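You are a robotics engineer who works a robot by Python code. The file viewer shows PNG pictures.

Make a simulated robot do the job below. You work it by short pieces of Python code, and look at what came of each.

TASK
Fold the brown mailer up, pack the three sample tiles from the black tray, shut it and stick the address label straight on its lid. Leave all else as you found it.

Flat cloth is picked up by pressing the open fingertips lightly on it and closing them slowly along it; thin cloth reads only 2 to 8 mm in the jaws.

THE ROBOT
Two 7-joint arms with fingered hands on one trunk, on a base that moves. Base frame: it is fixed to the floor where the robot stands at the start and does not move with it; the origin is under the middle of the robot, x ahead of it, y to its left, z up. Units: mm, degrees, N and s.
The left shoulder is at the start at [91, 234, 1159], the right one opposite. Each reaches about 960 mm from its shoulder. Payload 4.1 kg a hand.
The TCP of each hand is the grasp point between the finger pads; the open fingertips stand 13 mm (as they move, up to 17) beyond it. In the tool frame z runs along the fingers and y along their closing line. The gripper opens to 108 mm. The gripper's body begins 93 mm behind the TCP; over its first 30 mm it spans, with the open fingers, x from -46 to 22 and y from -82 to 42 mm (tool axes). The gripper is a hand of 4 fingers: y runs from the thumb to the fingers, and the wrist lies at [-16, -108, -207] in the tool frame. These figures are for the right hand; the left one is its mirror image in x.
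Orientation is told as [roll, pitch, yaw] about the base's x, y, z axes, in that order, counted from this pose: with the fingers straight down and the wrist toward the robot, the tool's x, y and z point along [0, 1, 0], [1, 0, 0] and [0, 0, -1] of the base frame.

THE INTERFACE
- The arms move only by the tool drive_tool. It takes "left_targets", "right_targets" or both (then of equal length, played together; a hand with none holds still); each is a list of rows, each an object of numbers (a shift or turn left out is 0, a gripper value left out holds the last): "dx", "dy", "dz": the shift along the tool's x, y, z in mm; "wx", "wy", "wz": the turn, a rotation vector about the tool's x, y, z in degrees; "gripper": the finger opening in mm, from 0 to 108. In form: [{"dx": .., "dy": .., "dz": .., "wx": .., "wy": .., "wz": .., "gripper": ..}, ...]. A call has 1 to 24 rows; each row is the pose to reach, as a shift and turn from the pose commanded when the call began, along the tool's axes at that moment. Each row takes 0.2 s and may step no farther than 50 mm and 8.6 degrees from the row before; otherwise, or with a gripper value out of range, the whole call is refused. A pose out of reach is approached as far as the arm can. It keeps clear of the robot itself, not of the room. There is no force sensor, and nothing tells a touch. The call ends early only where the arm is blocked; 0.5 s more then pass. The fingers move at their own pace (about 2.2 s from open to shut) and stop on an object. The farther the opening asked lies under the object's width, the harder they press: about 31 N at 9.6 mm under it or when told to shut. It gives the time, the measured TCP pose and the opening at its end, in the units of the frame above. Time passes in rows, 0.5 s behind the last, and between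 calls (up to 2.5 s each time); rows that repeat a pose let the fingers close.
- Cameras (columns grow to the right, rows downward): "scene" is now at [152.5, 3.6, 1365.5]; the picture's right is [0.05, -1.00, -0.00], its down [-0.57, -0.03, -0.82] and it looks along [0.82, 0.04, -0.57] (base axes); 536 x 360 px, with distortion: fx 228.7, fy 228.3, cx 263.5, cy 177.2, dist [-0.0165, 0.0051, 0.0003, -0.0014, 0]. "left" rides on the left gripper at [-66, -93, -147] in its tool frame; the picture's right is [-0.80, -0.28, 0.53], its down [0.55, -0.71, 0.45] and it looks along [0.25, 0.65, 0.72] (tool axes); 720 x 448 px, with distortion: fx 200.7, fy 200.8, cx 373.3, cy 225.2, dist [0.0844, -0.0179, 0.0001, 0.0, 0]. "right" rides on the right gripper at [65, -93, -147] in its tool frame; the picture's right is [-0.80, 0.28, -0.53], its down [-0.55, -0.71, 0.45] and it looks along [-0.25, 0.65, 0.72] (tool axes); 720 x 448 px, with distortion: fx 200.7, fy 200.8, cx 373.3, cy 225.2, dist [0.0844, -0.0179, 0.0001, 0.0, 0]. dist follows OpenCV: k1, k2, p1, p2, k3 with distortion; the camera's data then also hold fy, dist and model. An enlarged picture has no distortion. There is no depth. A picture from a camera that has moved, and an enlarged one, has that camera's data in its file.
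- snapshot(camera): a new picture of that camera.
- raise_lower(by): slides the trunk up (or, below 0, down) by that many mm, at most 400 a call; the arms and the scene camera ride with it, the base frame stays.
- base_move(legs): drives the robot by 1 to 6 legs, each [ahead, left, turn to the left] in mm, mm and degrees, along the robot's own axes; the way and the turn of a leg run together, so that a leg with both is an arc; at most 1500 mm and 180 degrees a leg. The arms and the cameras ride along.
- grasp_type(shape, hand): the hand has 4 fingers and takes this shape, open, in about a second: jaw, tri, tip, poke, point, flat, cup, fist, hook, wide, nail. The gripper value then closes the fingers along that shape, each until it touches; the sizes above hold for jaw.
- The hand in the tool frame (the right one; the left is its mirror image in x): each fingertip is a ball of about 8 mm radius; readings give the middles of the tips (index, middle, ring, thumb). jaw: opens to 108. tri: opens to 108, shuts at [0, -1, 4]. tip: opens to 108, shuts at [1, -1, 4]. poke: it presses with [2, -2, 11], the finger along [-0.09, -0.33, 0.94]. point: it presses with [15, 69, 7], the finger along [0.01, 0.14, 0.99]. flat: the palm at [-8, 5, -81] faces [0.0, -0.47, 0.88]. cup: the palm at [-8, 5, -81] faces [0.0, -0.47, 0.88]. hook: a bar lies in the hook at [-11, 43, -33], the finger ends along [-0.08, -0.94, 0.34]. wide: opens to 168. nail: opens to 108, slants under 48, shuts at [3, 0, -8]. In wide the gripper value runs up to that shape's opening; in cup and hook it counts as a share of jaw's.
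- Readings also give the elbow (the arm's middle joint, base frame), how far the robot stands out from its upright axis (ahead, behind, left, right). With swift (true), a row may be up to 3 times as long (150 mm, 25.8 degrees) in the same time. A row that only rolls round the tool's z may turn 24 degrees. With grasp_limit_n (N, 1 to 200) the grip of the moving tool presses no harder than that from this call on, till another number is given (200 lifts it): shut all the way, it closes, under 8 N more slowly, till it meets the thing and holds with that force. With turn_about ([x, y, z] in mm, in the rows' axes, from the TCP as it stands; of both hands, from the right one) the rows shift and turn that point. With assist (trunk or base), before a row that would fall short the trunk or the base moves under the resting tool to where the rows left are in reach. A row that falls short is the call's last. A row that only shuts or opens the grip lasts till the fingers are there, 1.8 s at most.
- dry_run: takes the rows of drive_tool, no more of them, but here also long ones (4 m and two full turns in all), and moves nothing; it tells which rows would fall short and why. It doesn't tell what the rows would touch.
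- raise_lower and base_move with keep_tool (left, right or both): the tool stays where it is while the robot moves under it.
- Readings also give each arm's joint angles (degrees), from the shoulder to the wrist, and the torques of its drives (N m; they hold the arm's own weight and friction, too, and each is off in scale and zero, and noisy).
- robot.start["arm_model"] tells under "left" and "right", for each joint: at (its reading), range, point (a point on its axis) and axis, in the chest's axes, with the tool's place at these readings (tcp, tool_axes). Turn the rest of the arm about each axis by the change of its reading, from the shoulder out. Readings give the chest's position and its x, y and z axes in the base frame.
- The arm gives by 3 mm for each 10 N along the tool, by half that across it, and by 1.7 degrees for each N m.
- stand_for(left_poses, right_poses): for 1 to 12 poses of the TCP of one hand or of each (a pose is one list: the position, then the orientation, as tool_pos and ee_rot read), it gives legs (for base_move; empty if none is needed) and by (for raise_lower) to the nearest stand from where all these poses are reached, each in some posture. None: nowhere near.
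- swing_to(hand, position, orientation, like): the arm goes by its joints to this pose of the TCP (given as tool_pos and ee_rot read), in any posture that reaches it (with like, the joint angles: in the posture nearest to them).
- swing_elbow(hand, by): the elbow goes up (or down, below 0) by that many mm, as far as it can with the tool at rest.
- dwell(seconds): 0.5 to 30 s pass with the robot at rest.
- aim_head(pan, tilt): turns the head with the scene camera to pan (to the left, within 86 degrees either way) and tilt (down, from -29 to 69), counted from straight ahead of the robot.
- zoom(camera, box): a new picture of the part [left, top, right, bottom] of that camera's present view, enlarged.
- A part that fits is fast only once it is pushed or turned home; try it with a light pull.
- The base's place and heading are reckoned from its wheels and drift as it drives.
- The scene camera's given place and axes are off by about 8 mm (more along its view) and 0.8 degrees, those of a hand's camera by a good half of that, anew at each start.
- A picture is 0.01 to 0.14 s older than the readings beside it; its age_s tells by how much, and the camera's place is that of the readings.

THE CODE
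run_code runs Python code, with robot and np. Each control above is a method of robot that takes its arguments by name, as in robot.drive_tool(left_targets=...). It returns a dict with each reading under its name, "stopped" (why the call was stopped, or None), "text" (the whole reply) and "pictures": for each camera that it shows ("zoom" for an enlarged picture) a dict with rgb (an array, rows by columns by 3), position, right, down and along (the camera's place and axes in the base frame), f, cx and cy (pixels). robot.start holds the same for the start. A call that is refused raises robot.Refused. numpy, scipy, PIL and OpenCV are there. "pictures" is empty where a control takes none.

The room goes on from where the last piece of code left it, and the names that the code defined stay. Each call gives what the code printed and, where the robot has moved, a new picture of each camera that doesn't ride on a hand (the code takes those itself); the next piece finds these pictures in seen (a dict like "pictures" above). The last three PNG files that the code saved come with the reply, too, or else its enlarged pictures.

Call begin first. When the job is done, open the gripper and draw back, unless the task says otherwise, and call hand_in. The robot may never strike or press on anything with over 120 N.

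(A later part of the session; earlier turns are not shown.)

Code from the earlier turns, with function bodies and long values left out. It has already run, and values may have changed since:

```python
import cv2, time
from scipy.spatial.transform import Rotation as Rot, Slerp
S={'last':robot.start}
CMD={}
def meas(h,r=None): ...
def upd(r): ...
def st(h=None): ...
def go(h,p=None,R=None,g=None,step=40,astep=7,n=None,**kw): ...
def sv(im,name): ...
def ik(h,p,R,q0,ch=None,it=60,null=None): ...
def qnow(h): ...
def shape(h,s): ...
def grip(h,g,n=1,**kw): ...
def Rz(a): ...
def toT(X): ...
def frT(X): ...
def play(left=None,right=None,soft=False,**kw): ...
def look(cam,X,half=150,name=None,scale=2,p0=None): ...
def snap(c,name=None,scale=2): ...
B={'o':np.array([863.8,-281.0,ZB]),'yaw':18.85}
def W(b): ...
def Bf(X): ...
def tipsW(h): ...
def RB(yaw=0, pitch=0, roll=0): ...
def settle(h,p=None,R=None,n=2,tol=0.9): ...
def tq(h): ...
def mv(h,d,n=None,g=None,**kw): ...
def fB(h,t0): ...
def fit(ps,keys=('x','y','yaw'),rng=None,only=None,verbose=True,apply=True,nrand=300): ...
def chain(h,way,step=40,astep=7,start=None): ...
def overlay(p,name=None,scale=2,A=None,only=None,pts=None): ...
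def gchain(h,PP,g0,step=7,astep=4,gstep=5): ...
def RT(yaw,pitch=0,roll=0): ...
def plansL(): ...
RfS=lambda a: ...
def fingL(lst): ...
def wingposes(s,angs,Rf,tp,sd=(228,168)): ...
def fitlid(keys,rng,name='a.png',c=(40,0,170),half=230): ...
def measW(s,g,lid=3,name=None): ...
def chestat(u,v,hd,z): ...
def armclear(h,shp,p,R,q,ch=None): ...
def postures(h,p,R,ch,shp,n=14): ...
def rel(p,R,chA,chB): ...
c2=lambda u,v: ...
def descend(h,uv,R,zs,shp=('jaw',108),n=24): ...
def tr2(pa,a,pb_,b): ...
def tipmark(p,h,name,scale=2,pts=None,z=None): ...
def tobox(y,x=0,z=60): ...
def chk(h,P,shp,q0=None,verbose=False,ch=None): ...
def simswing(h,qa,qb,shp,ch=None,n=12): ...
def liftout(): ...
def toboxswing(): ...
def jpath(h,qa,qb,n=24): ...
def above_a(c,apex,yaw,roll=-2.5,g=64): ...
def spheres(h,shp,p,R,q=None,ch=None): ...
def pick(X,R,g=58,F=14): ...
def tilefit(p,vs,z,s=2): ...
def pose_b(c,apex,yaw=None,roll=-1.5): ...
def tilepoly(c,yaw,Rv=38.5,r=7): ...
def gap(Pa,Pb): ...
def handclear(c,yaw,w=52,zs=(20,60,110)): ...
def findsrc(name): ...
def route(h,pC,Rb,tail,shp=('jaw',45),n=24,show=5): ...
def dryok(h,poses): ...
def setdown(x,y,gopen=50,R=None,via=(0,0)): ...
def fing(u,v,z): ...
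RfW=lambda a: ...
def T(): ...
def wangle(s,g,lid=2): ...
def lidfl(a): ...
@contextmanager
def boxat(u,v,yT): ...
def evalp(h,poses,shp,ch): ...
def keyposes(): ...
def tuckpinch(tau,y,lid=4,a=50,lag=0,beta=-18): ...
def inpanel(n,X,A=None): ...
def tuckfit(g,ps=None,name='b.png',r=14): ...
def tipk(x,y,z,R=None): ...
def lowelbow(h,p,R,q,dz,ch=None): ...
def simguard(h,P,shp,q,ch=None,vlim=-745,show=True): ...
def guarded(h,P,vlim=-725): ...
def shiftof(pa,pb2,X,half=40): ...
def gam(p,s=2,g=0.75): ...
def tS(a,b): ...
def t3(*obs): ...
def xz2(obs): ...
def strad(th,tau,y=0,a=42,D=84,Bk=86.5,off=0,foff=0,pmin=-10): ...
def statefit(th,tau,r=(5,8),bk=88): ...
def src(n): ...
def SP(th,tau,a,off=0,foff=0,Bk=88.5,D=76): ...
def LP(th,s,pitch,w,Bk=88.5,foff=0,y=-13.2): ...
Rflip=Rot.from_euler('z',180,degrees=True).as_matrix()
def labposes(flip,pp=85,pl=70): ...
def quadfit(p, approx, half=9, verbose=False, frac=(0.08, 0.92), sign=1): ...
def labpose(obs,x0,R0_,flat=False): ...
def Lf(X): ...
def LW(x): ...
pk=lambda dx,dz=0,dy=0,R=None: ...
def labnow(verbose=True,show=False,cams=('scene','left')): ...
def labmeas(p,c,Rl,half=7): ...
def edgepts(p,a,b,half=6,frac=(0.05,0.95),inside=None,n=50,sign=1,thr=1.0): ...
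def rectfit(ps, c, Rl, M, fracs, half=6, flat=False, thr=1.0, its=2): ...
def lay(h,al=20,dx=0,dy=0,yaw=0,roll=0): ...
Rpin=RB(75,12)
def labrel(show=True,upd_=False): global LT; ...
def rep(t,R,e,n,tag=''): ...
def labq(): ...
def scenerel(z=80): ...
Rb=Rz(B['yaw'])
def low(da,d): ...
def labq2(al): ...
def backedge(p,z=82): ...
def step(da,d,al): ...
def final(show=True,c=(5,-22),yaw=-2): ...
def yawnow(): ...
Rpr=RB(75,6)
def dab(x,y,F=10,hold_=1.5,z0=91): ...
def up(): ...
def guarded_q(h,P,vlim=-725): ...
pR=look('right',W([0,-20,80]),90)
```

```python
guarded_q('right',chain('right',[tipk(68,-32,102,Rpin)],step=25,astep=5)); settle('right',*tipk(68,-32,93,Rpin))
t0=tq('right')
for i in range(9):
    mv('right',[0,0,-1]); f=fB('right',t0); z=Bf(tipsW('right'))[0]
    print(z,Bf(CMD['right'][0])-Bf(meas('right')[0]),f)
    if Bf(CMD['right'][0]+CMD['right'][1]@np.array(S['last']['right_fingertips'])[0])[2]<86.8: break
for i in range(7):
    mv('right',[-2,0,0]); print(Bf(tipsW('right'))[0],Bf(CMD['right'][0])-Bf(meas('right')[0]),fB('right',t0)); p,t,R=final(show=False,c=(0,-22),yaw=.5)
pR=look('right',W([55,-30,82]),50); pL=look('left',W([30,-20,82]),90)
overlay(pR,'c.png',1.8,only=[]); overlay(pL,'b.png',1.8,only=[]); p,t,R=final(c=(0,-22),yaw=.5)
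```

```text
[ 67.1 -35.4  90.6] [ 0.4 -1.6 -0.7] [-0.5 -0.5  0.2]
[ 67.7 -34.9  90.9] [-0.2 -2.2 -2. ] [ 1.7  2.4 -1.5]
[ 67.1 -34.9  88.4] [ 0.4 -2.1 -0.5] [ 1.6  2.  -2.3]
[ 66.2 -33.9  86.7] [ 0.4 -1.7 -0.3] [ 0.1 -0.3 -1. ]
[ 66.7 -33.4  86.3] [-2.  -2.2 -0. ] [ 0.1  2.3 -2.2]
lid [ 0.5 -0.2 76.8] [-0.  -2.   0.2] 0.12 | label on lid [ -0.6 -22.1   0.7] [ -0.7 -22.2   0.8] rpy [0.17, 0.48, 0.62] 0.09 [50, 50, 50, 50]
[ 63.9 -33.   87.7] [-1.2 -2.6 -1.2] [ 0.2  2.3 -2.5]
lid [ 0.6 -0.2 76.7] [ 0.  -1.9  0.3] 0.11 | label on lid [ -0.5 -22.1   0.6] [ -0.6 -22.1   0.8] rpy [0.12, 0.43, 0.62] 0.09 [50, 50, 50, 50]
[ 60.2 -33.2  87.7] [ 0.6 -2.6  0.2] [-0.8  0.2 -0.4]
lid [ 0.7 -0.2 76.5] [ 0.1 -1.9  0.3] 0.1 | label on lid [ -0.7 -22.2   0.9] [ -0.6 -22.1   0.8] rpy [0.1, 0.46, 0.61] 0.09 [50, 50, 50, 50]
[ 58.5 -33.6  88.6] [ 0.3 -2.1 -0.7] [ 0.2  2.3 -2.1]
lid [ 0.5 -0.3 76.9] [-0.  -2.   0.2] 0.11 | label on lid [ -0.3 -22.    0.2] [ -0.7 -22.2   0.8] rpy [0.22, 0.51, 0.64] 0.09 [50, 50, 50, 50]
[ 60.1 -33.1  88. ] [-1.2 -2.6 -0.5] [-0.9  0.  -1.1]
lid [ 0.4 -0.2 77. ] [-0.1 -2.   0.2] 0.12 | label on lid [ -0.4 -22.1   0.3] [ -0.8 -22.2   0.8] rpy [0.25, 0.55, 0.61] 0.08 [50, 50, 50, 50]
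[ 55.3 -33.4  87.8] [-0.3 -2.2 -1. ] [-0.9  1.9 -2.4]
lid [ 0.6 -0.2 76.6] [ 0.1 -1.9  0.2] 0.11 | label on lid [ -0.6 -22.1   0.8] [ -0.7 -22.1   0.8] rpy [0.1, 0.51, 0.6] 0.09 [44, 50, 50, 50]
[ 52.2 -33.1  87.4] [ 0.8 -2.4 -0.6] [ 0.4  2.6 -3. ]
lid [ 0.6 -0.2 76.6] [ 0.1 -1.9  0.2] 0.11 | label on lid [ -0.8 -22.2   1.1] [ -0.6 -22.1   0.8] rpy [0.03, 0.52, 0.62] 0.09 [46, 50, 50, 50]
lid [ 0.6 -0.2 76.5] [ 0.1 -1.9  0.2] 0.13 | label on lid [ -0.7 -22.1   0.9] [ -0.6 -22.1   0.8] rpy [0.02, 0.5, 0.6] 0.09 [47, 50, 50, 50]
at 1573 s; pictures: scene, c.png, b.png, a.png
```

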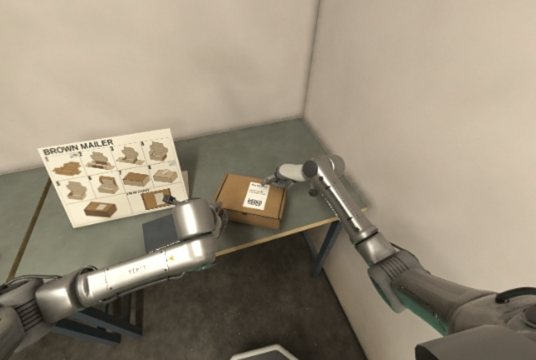

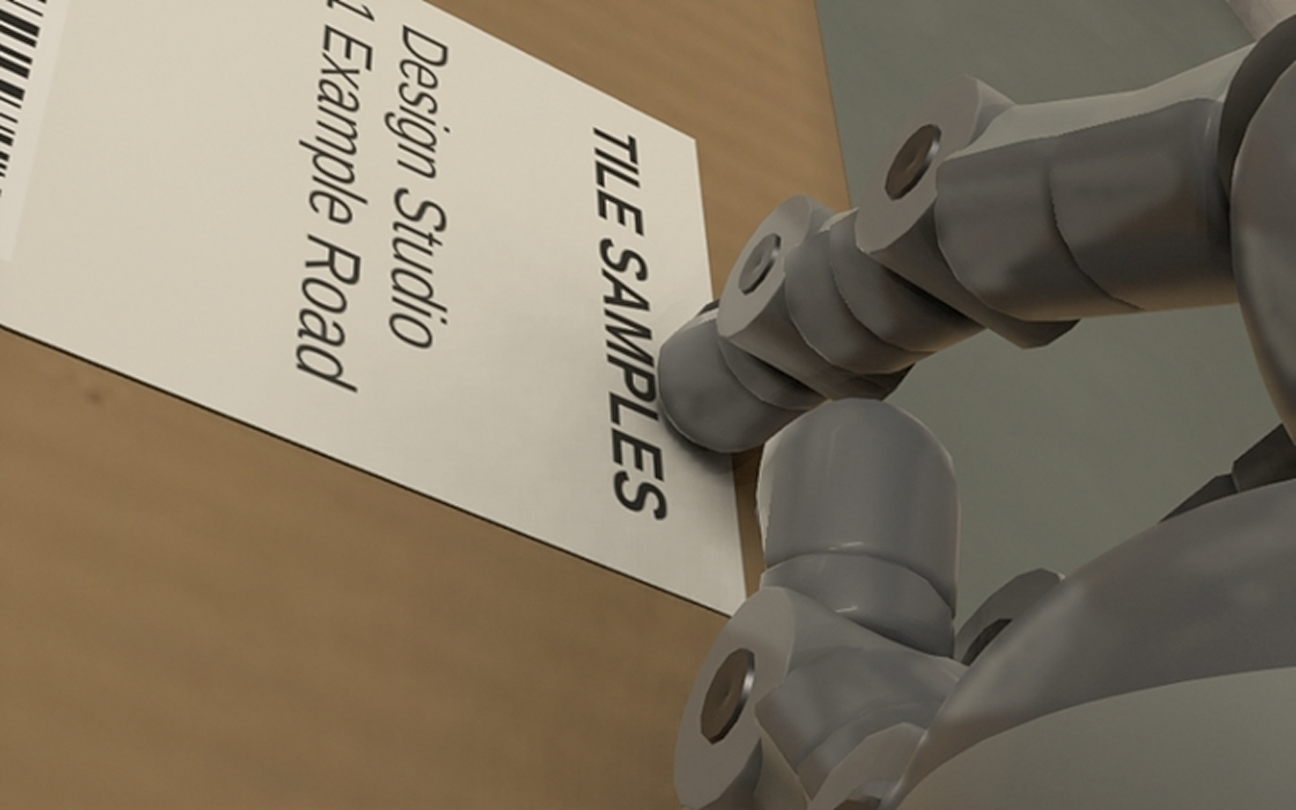

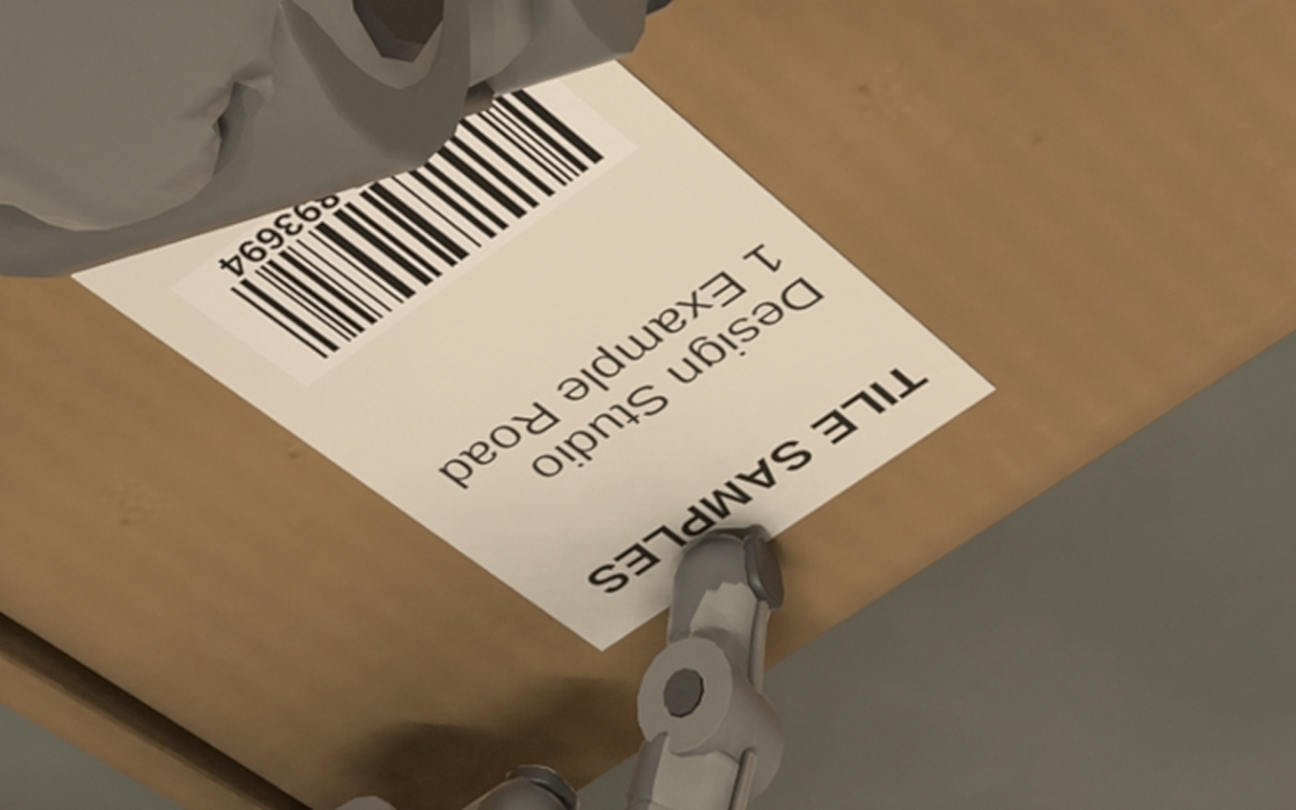

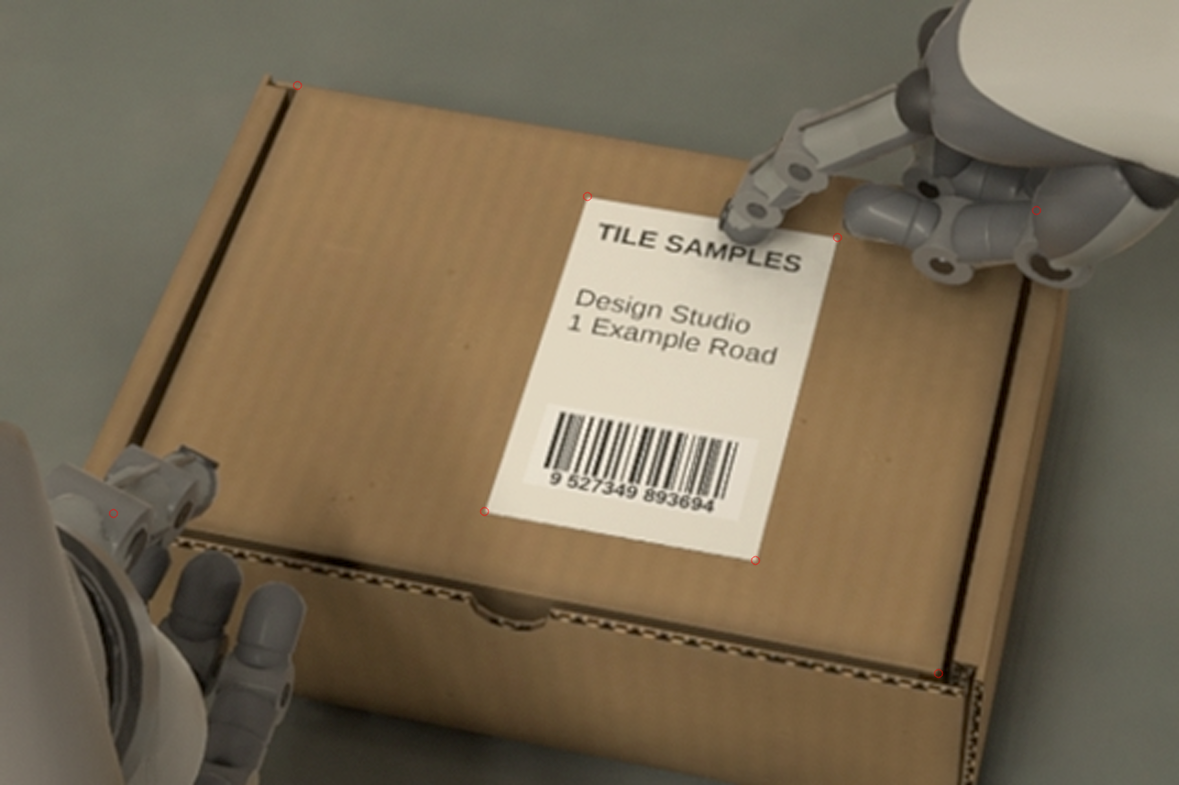

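```python
mv('right',[0,0,5]); mv('right',[13,0,0]); t0=tq('right'); mv('right',[0,0,-4]); mv('right',[0,0,-2.5])
print(Bf(tipsW('right'))[0],Bf(CMD['right'][0])-Bf(meas('right')[0]),fB('right',t0))
for i in range(7):
    mv('right',[-2,0,-0.06]); print(Bf(tipsW('right'))[0],Bf(CMD['right'][0])-Bf(meas('right')[0]),fB('right',t0)); p,t,R=final(show=False,c=(0,-22),yaw=.5)
    if i==3: pR=look('right',W([58,-33,82]),40); overlay(pR,'c.png',1.8,only=[])
p,t,R=final(c=(0,-22),yaw=.5)
```

```text
[ 66.4 -34.   87.2] [-0.9 -1.3 -1.9] [ 0.4  1.3 -2.6]
[ 66.6 -33.2  87. ] [-1.3 -2.6 -0.9] [-1.3  1.5 -2.7]
lid [ 0.5 -0.2 76.8] [-0.  -2.   0.2] 0.11 | label on lid [ -0.6 -22.1   0.7] [ -0.7 -22.2   0.8] rpy [0.16, 0.49, 0.63] 0.08 [50, 50, 50, 50]
[ 64.6 -34.1  87.7] [-1.2 -1.6 -1.6] [-1.   1.9 -3.9]
lid [ 0.8 -0.2 76.4] [ 0.1 -1.9  0.3] 0.12 | label on lid [ -0.7 -22.1   1. ] [ -0.6 -22.1   0.8] rpy [0.04, 0.45, 0.58] 0.09 [50, 50, 50, 50]
[ 61.9 -33.4  88.5] [-1.3 -2.1 -2.8] [-1.8 -0.5 -1.7]
lid [ 0.6 -0.2 76.6] [ 0.1 -1.9  0.3] 0.1 | label on lid [ -0.6 -22.1   0.7] [ -0.7 -22.1   0.8] rpy [0.13, 0.47, 0.6] 0.09 [50, 50, 50, 50]
[ 60.9 -32.7  87.3] [-2.3 -2.9 -1.7] [-2.1  0.9 -3. ]
lid [ 0.3 -0.1 76.7] [ 0.  -1.9  0.2] 0.1 | label on lid [ -0.4 -22.1   0.4] [ -0.7 -22.2   0.8] rpy [0.16, 0.47, 0.6] 0.09 [50, 50, 50, 50]
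[ 58.1 -34.3  86.1] [-1.5 -1.2 -0.4] [-3.4  0.6 -3. ]
lid [-0.  -0.2 76.8] [-0.1 -2.   0.2] 0.11 | label on lid [ -0.4 -22.1   0.4] [ -0.7 -22.2   0.8] rpy [0.21, 0.57, 0.6] 0.09 [49, 50, 50, 50]
[ 55.7 -34.3  86.3] [-1.1 -1.2 -0.7] [-2.1  0.5 -4. ]
lid [ 0.1 -0.1 76.5] [ 0.1 -1.9  0.2] 0.12 | label on lid [ -0.7 -22.2   0.9] [ -0.7 -22.2   0.8] rpy [0.11, 0.55, 0.57] 0.08 [45, 50, 50, 50]
[ 54.7 -34.1  87.2] [-2.1 -1.5 -1.5] [-2.9  1.2 -4.5]
lid [-0.  -0.1 76.5] [ 0.1 -1.9  0.2] 0.13 | label on lid [ -0.5 -22.1   0.6] [ -0.6 -22.1   0.8] rpy [0.11, 0.54, 0.58] 0.09 [47, 50, 50, 50]
lid [ 0.  -0.1 76.4] [ 0.1 -1.9  0.2] 0.11 | label on lid [ -0.6 -22.1   0.8] [ -0.6 -22.1   0.8] rpy [0.07, 0.53, 0.57] 0.1 [47, 50, 50, 50]
at 1579 s; pictures: scene, c.png, a.png
```

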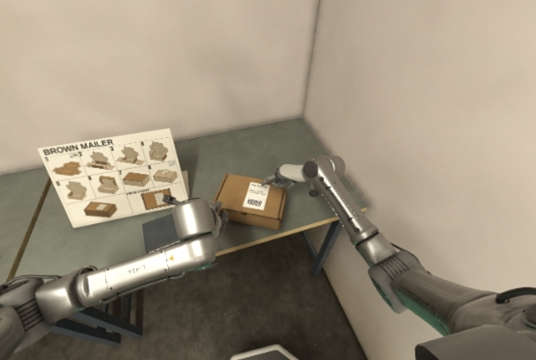

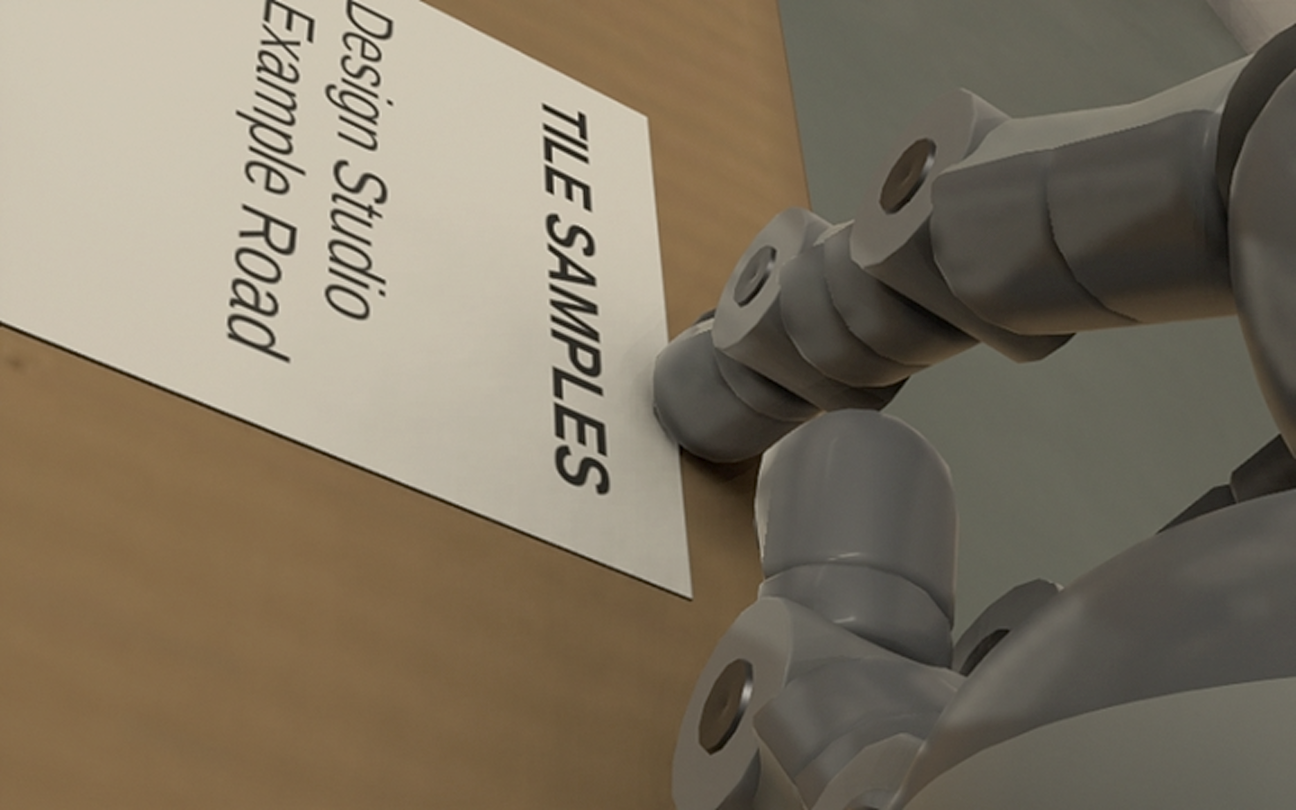

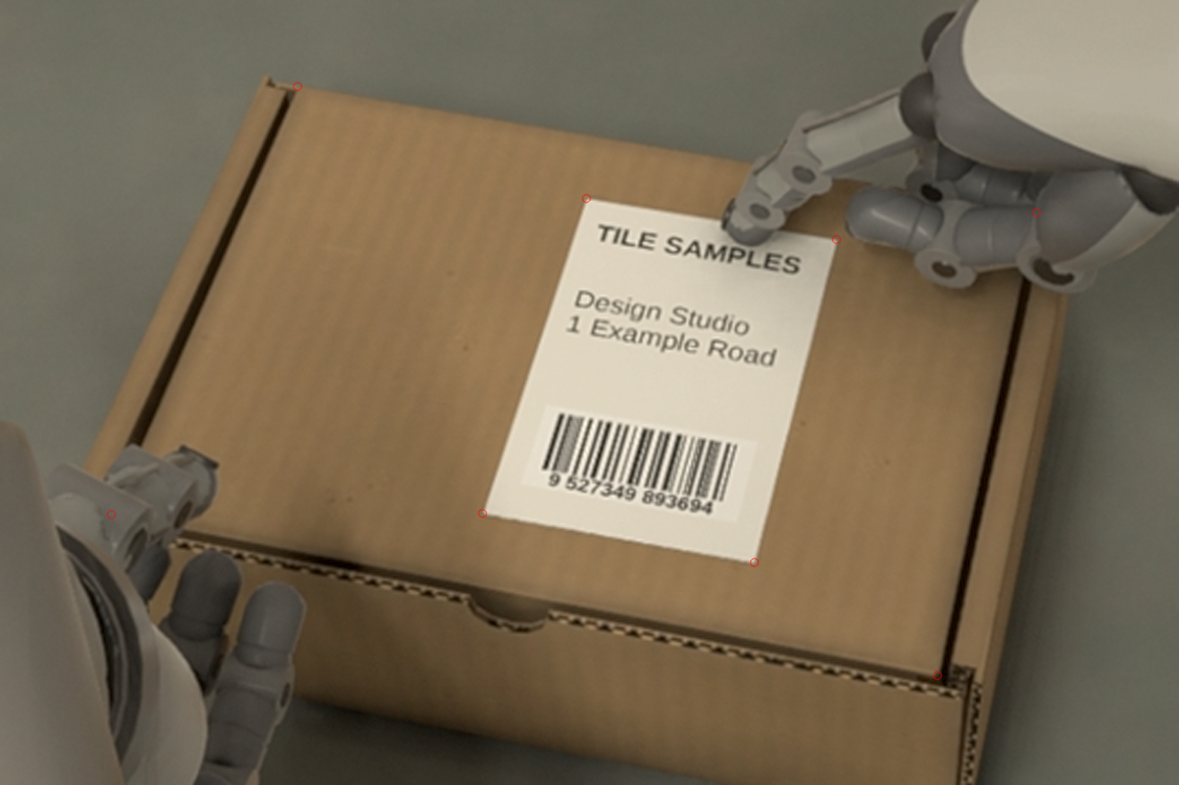

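```python
up(); dab(46,-30,F=10,hold_=1.5,z0=90); up(); dab(0,-18,F=12,hold_=2,z0=90); up()
P=chain('right',[tipk(0,-60,135,Rpr),tipk(-10,-140,150,RB(60,10))],step=30,astep=5)
simguard('right',P,'point',qnow('right'),vlim=-725,show=False); guarded_q('right',P)
shape('right','jaw')
grip('left',100,n=2,grasp_limit_n=200)
st(); print(toT(tipsW('right')),toT(tipsW('left')))
p,t,R=final(c=(0,-22),yaw=.5)
pR=look('right',W([0,0,50]),170); overlay(pR,'c.png',1.8,only=[])
pL=look('left',W([0,0,50]),170); overlay(pL,'b.png',1.8,only=[])
```

```text
dab [ 46.3 -32.5  86.6] f [  0.1   0.1 -10.7] cmd-meas [-1.1 -1.2 -7.6] steps 6
dab [ -2.3 -20.4  84.7] f [ -2.7  -4.1 -12.9] cmd-meas [  1.4  -1.3 -10.9] steps 9
margin 24 clear 147 wallR wrist drops 0
left pos [ 667.7 -117.8 1013.4] rot [-13.2  65.6 150.8] w 98.8 | cmd-meas [-1.  -0.5  0.9] t 1604.6
right pos [ 695.4 -407.8  994.8] rot [ -0.4 -10.1  45.4] w 104.1 | cmd-meas [-0.3 -0.6  0.9] t 1604.6
[[ 601.6 -548.6 1002.3]
 [ 611.8 -565.5 1001.7]
 [ 619.9 -581.9 1005.5]
 [ 503.5 -621.6  982.5]] [[ 599.7 -277.2  959.8]
 [ 588.6 -293.6  958.8]
 [ 575.5 -306.7  958.3]
 [ 622.6 -324.  1064.6]]
lid [-3.2 -5.  80.4] [-1.3 -1.6 -0.8] 0.22 | label on lid [  2.1 -22.6  -3.4] [ -0.8 -23.6   0.8] rpy [1.45, -0.01, 1.57] 0.08 [50, 50, 50, 50]
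at 1605 s; pictures: scene, a.png, c.png, b.png
```

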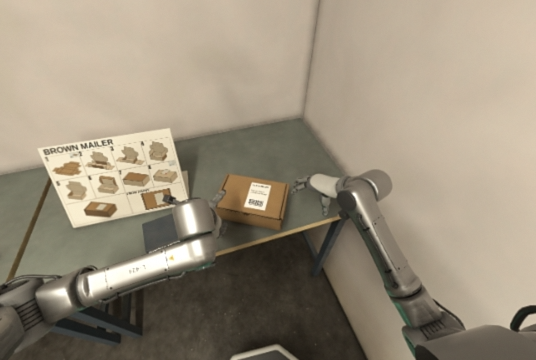

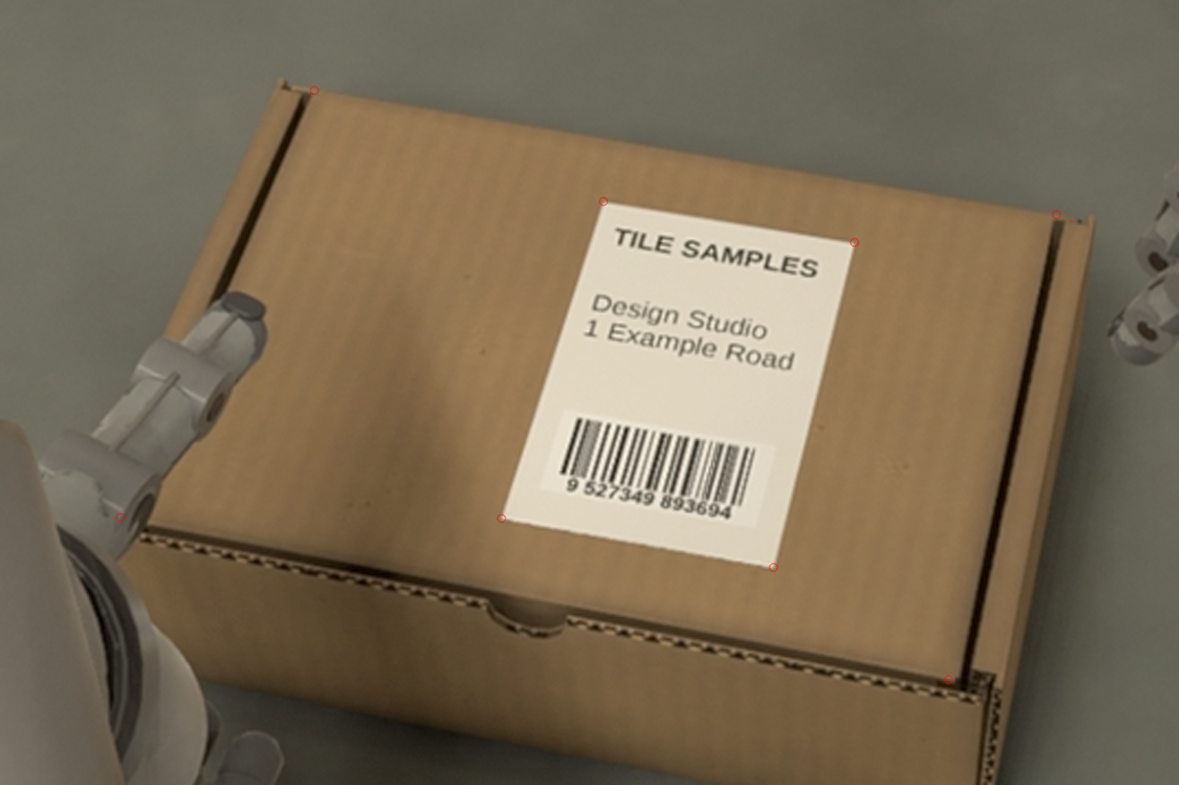

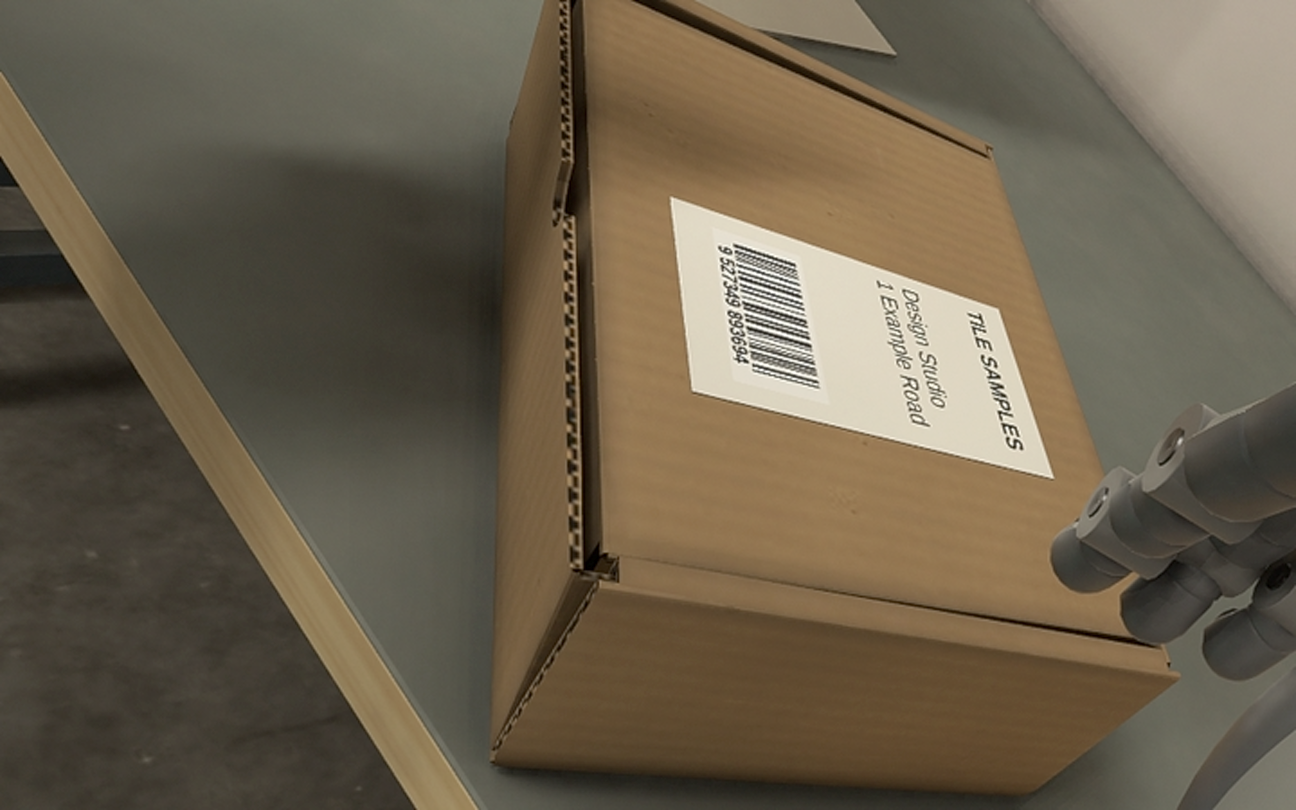

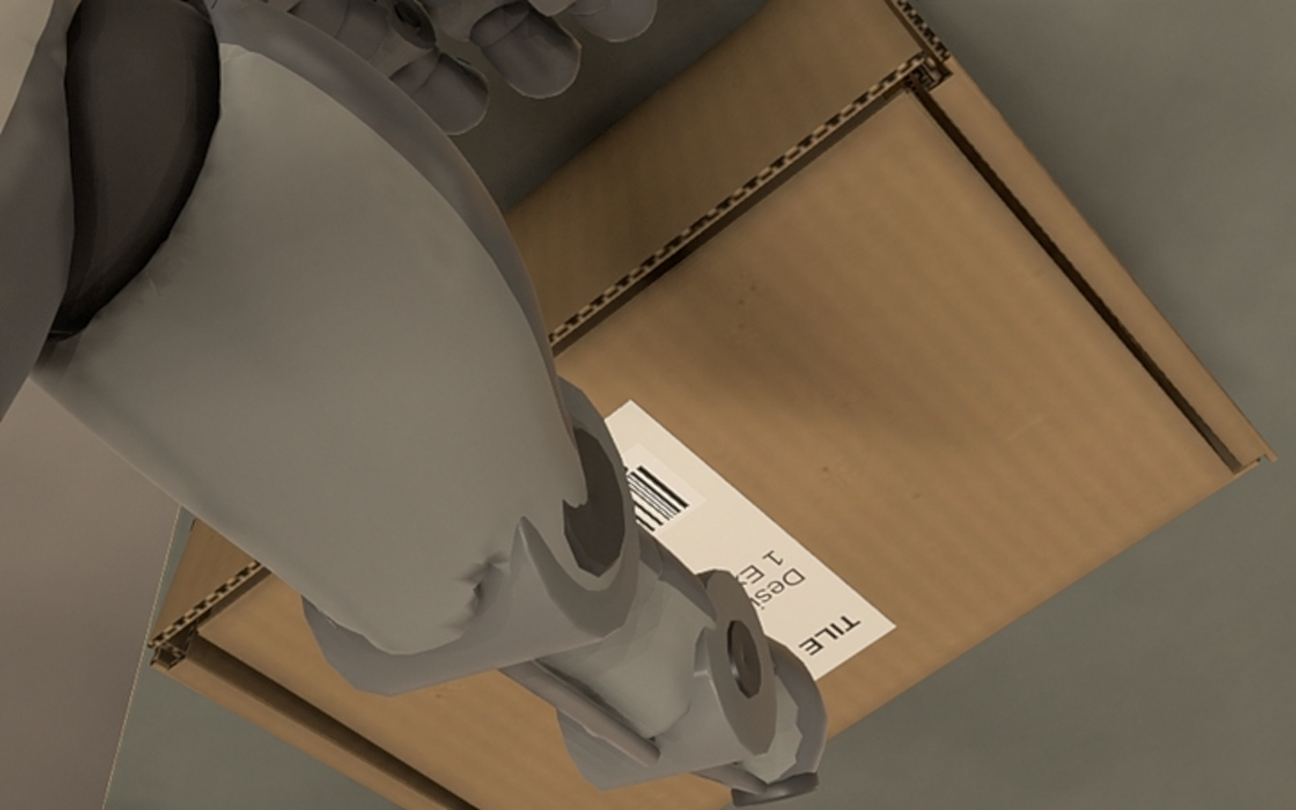

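```python
PL=chain('left',[(CMD['left'][0]+frT([-40,20,20]),CMD['left'][1]),(frT([500,-130,1040]),RT(0,70)@Rflip)],step=30,astep=5)
chk('left',PL,('jaw',100))
PR=chain('right',[(frT([470,-620,1050]),RB(55,10))],step=30,astep=5)
simguard('right',PR,('jaw',104),qnow('right'),vlim=-725,show=False)
if dryok('left',PL): play(left=PL)
if dryok('right',PR): guarded_q('right',PR)
upd(robot.dwell(seconds=20))
ps=[look('scene',W([0,0,60]),190),snap('right')]
fit(ps,('x','y','yaw'),{'x':12,'y':12,'yaw':3},only=['lid','rimL','rimR','F','soR','soL']); Rb=Rz(B['yaw'])
p,t,R=final(c=(0,-22),yaw=.5); st()
sv(np.vstack([cv2.resize(robot.start['pictures']['scene']['rgb'],None,fx=2,fy=2,interpolation=cv2.INTER_CUBIC),cv2.resize(snap('scene')['rgb'],None,fx=2,fy=2,interpolation=cv2.INTER_CUBIC)]),'b.png')
overlay(snap('right'),'c.png',2,only=[])
```

```text
err 0.0 margin j4:4 clear 116 disp palm q [ 14.  42. -65. 140.  -3. -99. -99.] elbow [ 256.  170. 1131.]
margin 8 clear 124 wallR wrist drops 0
every row is in reach
every row is in reach
fit {'x': 776.1, 'y': -219.1, 'yaw': -14.5} score 827 of 1130 T [ 683.4 -428.1  859.2]
lid [ 0.6 -0.2 77. ] [-0.1 -1.9  0.2] 0.09 | label on lid [ -0.3 -22.1   0.2] [ -0.7 -22.2   0.8] rpy [0.13, 0.41, 0.62] 0.08 [50, 50, 50, 50]
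left pos [ 515.7   17.  1040.1] rot [  -0.3   69.9 -164. ] w 98.8 | cmd-meas [ 0.7 -1.4 -0.1] t 1628.3
right pos [ 622.3 -463.8 1052.8] rot [ -0.3 -10.1  40.7] w 104.1 | cmd-meas [ 2.8  0.6 -2.8] t 1628.3
at 1628 s; pictures: scene, a.png, b.png, c.png
```

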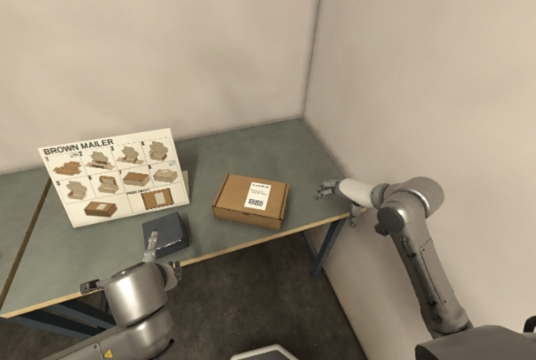

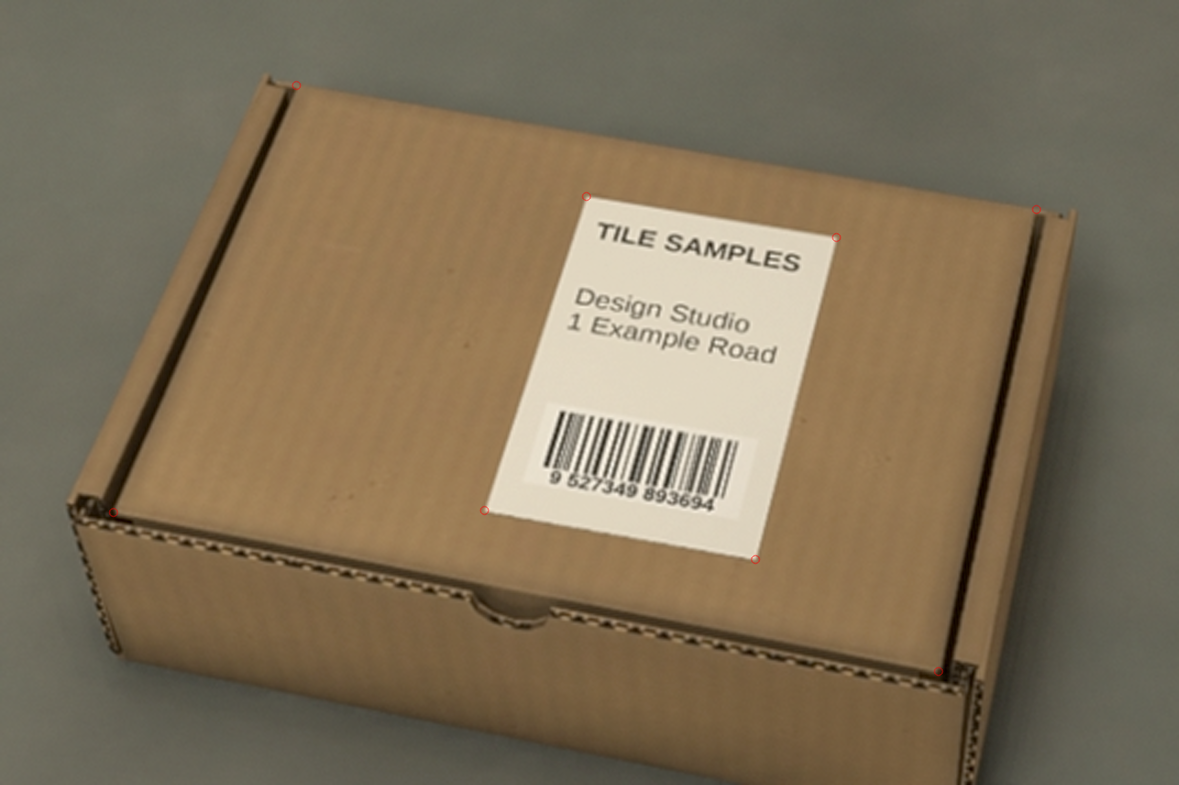

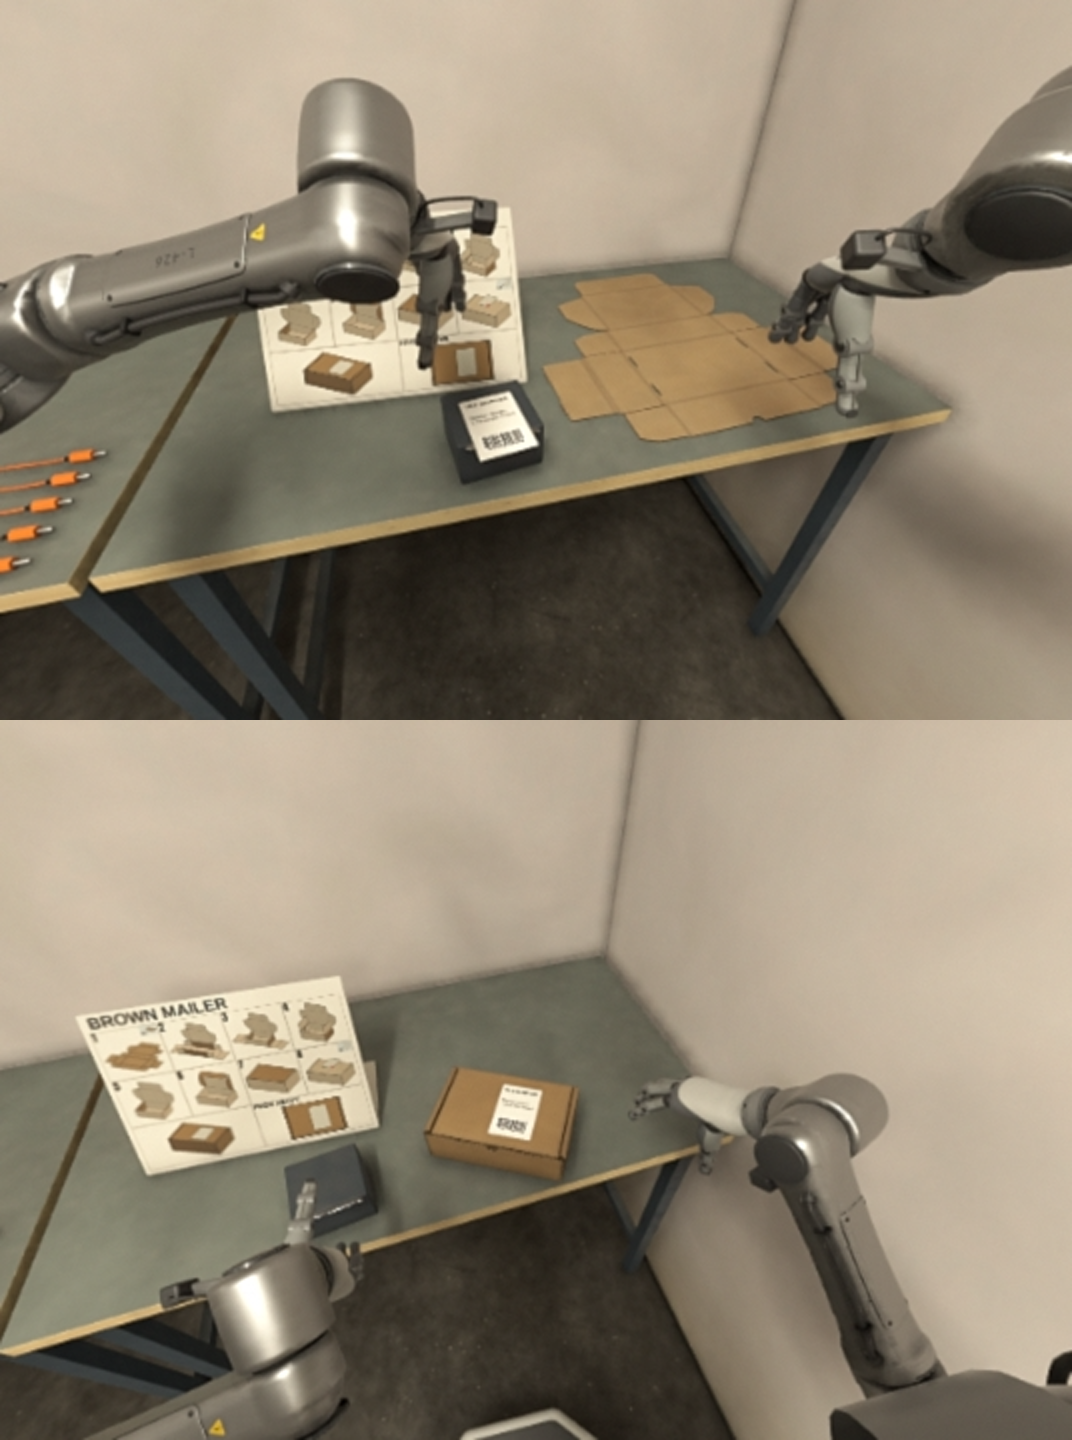

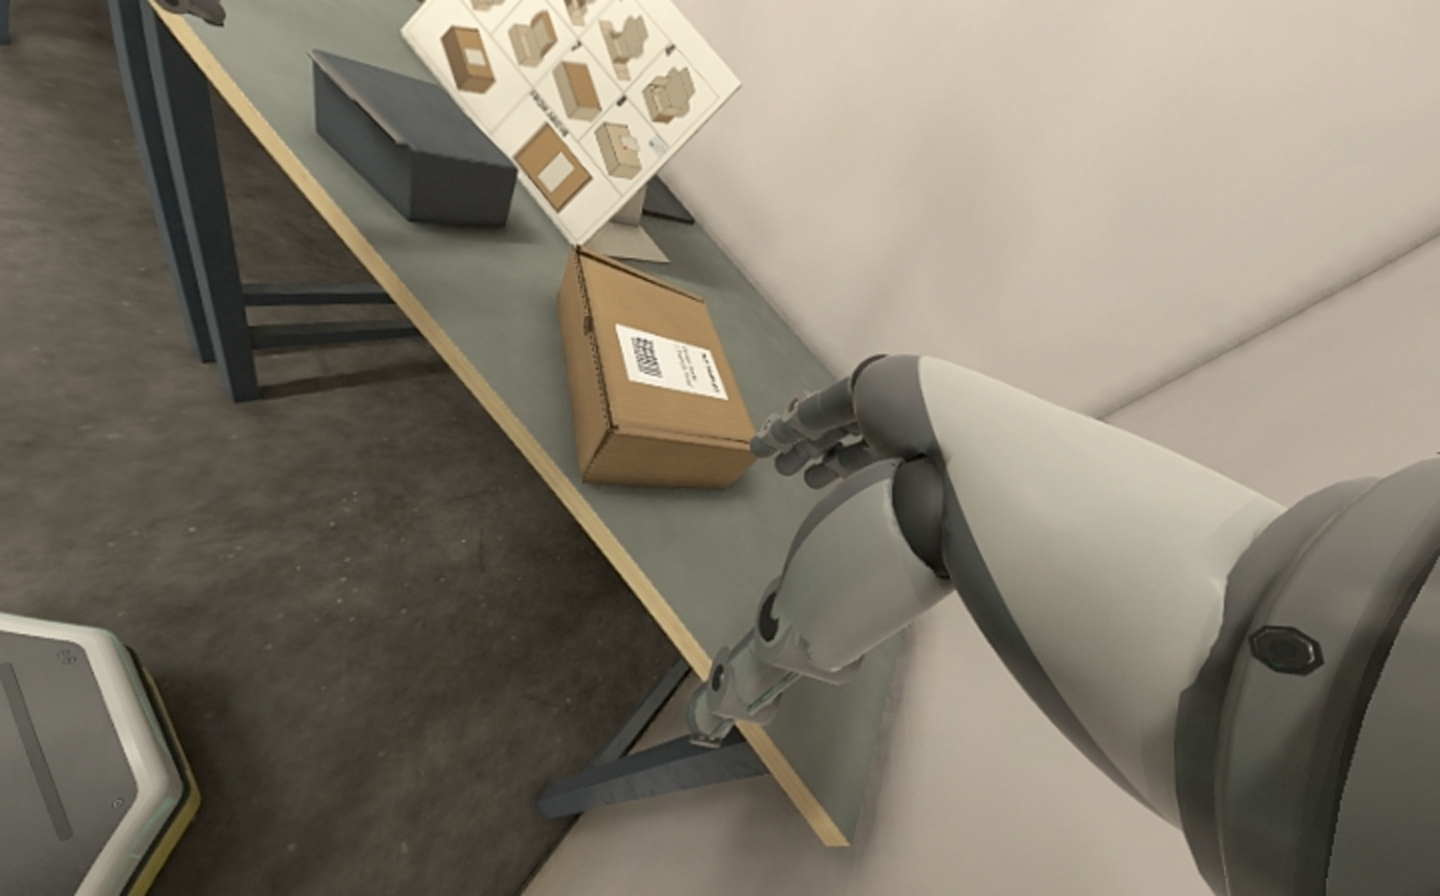

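Request:
hand_in()

```text
Handed in.
```

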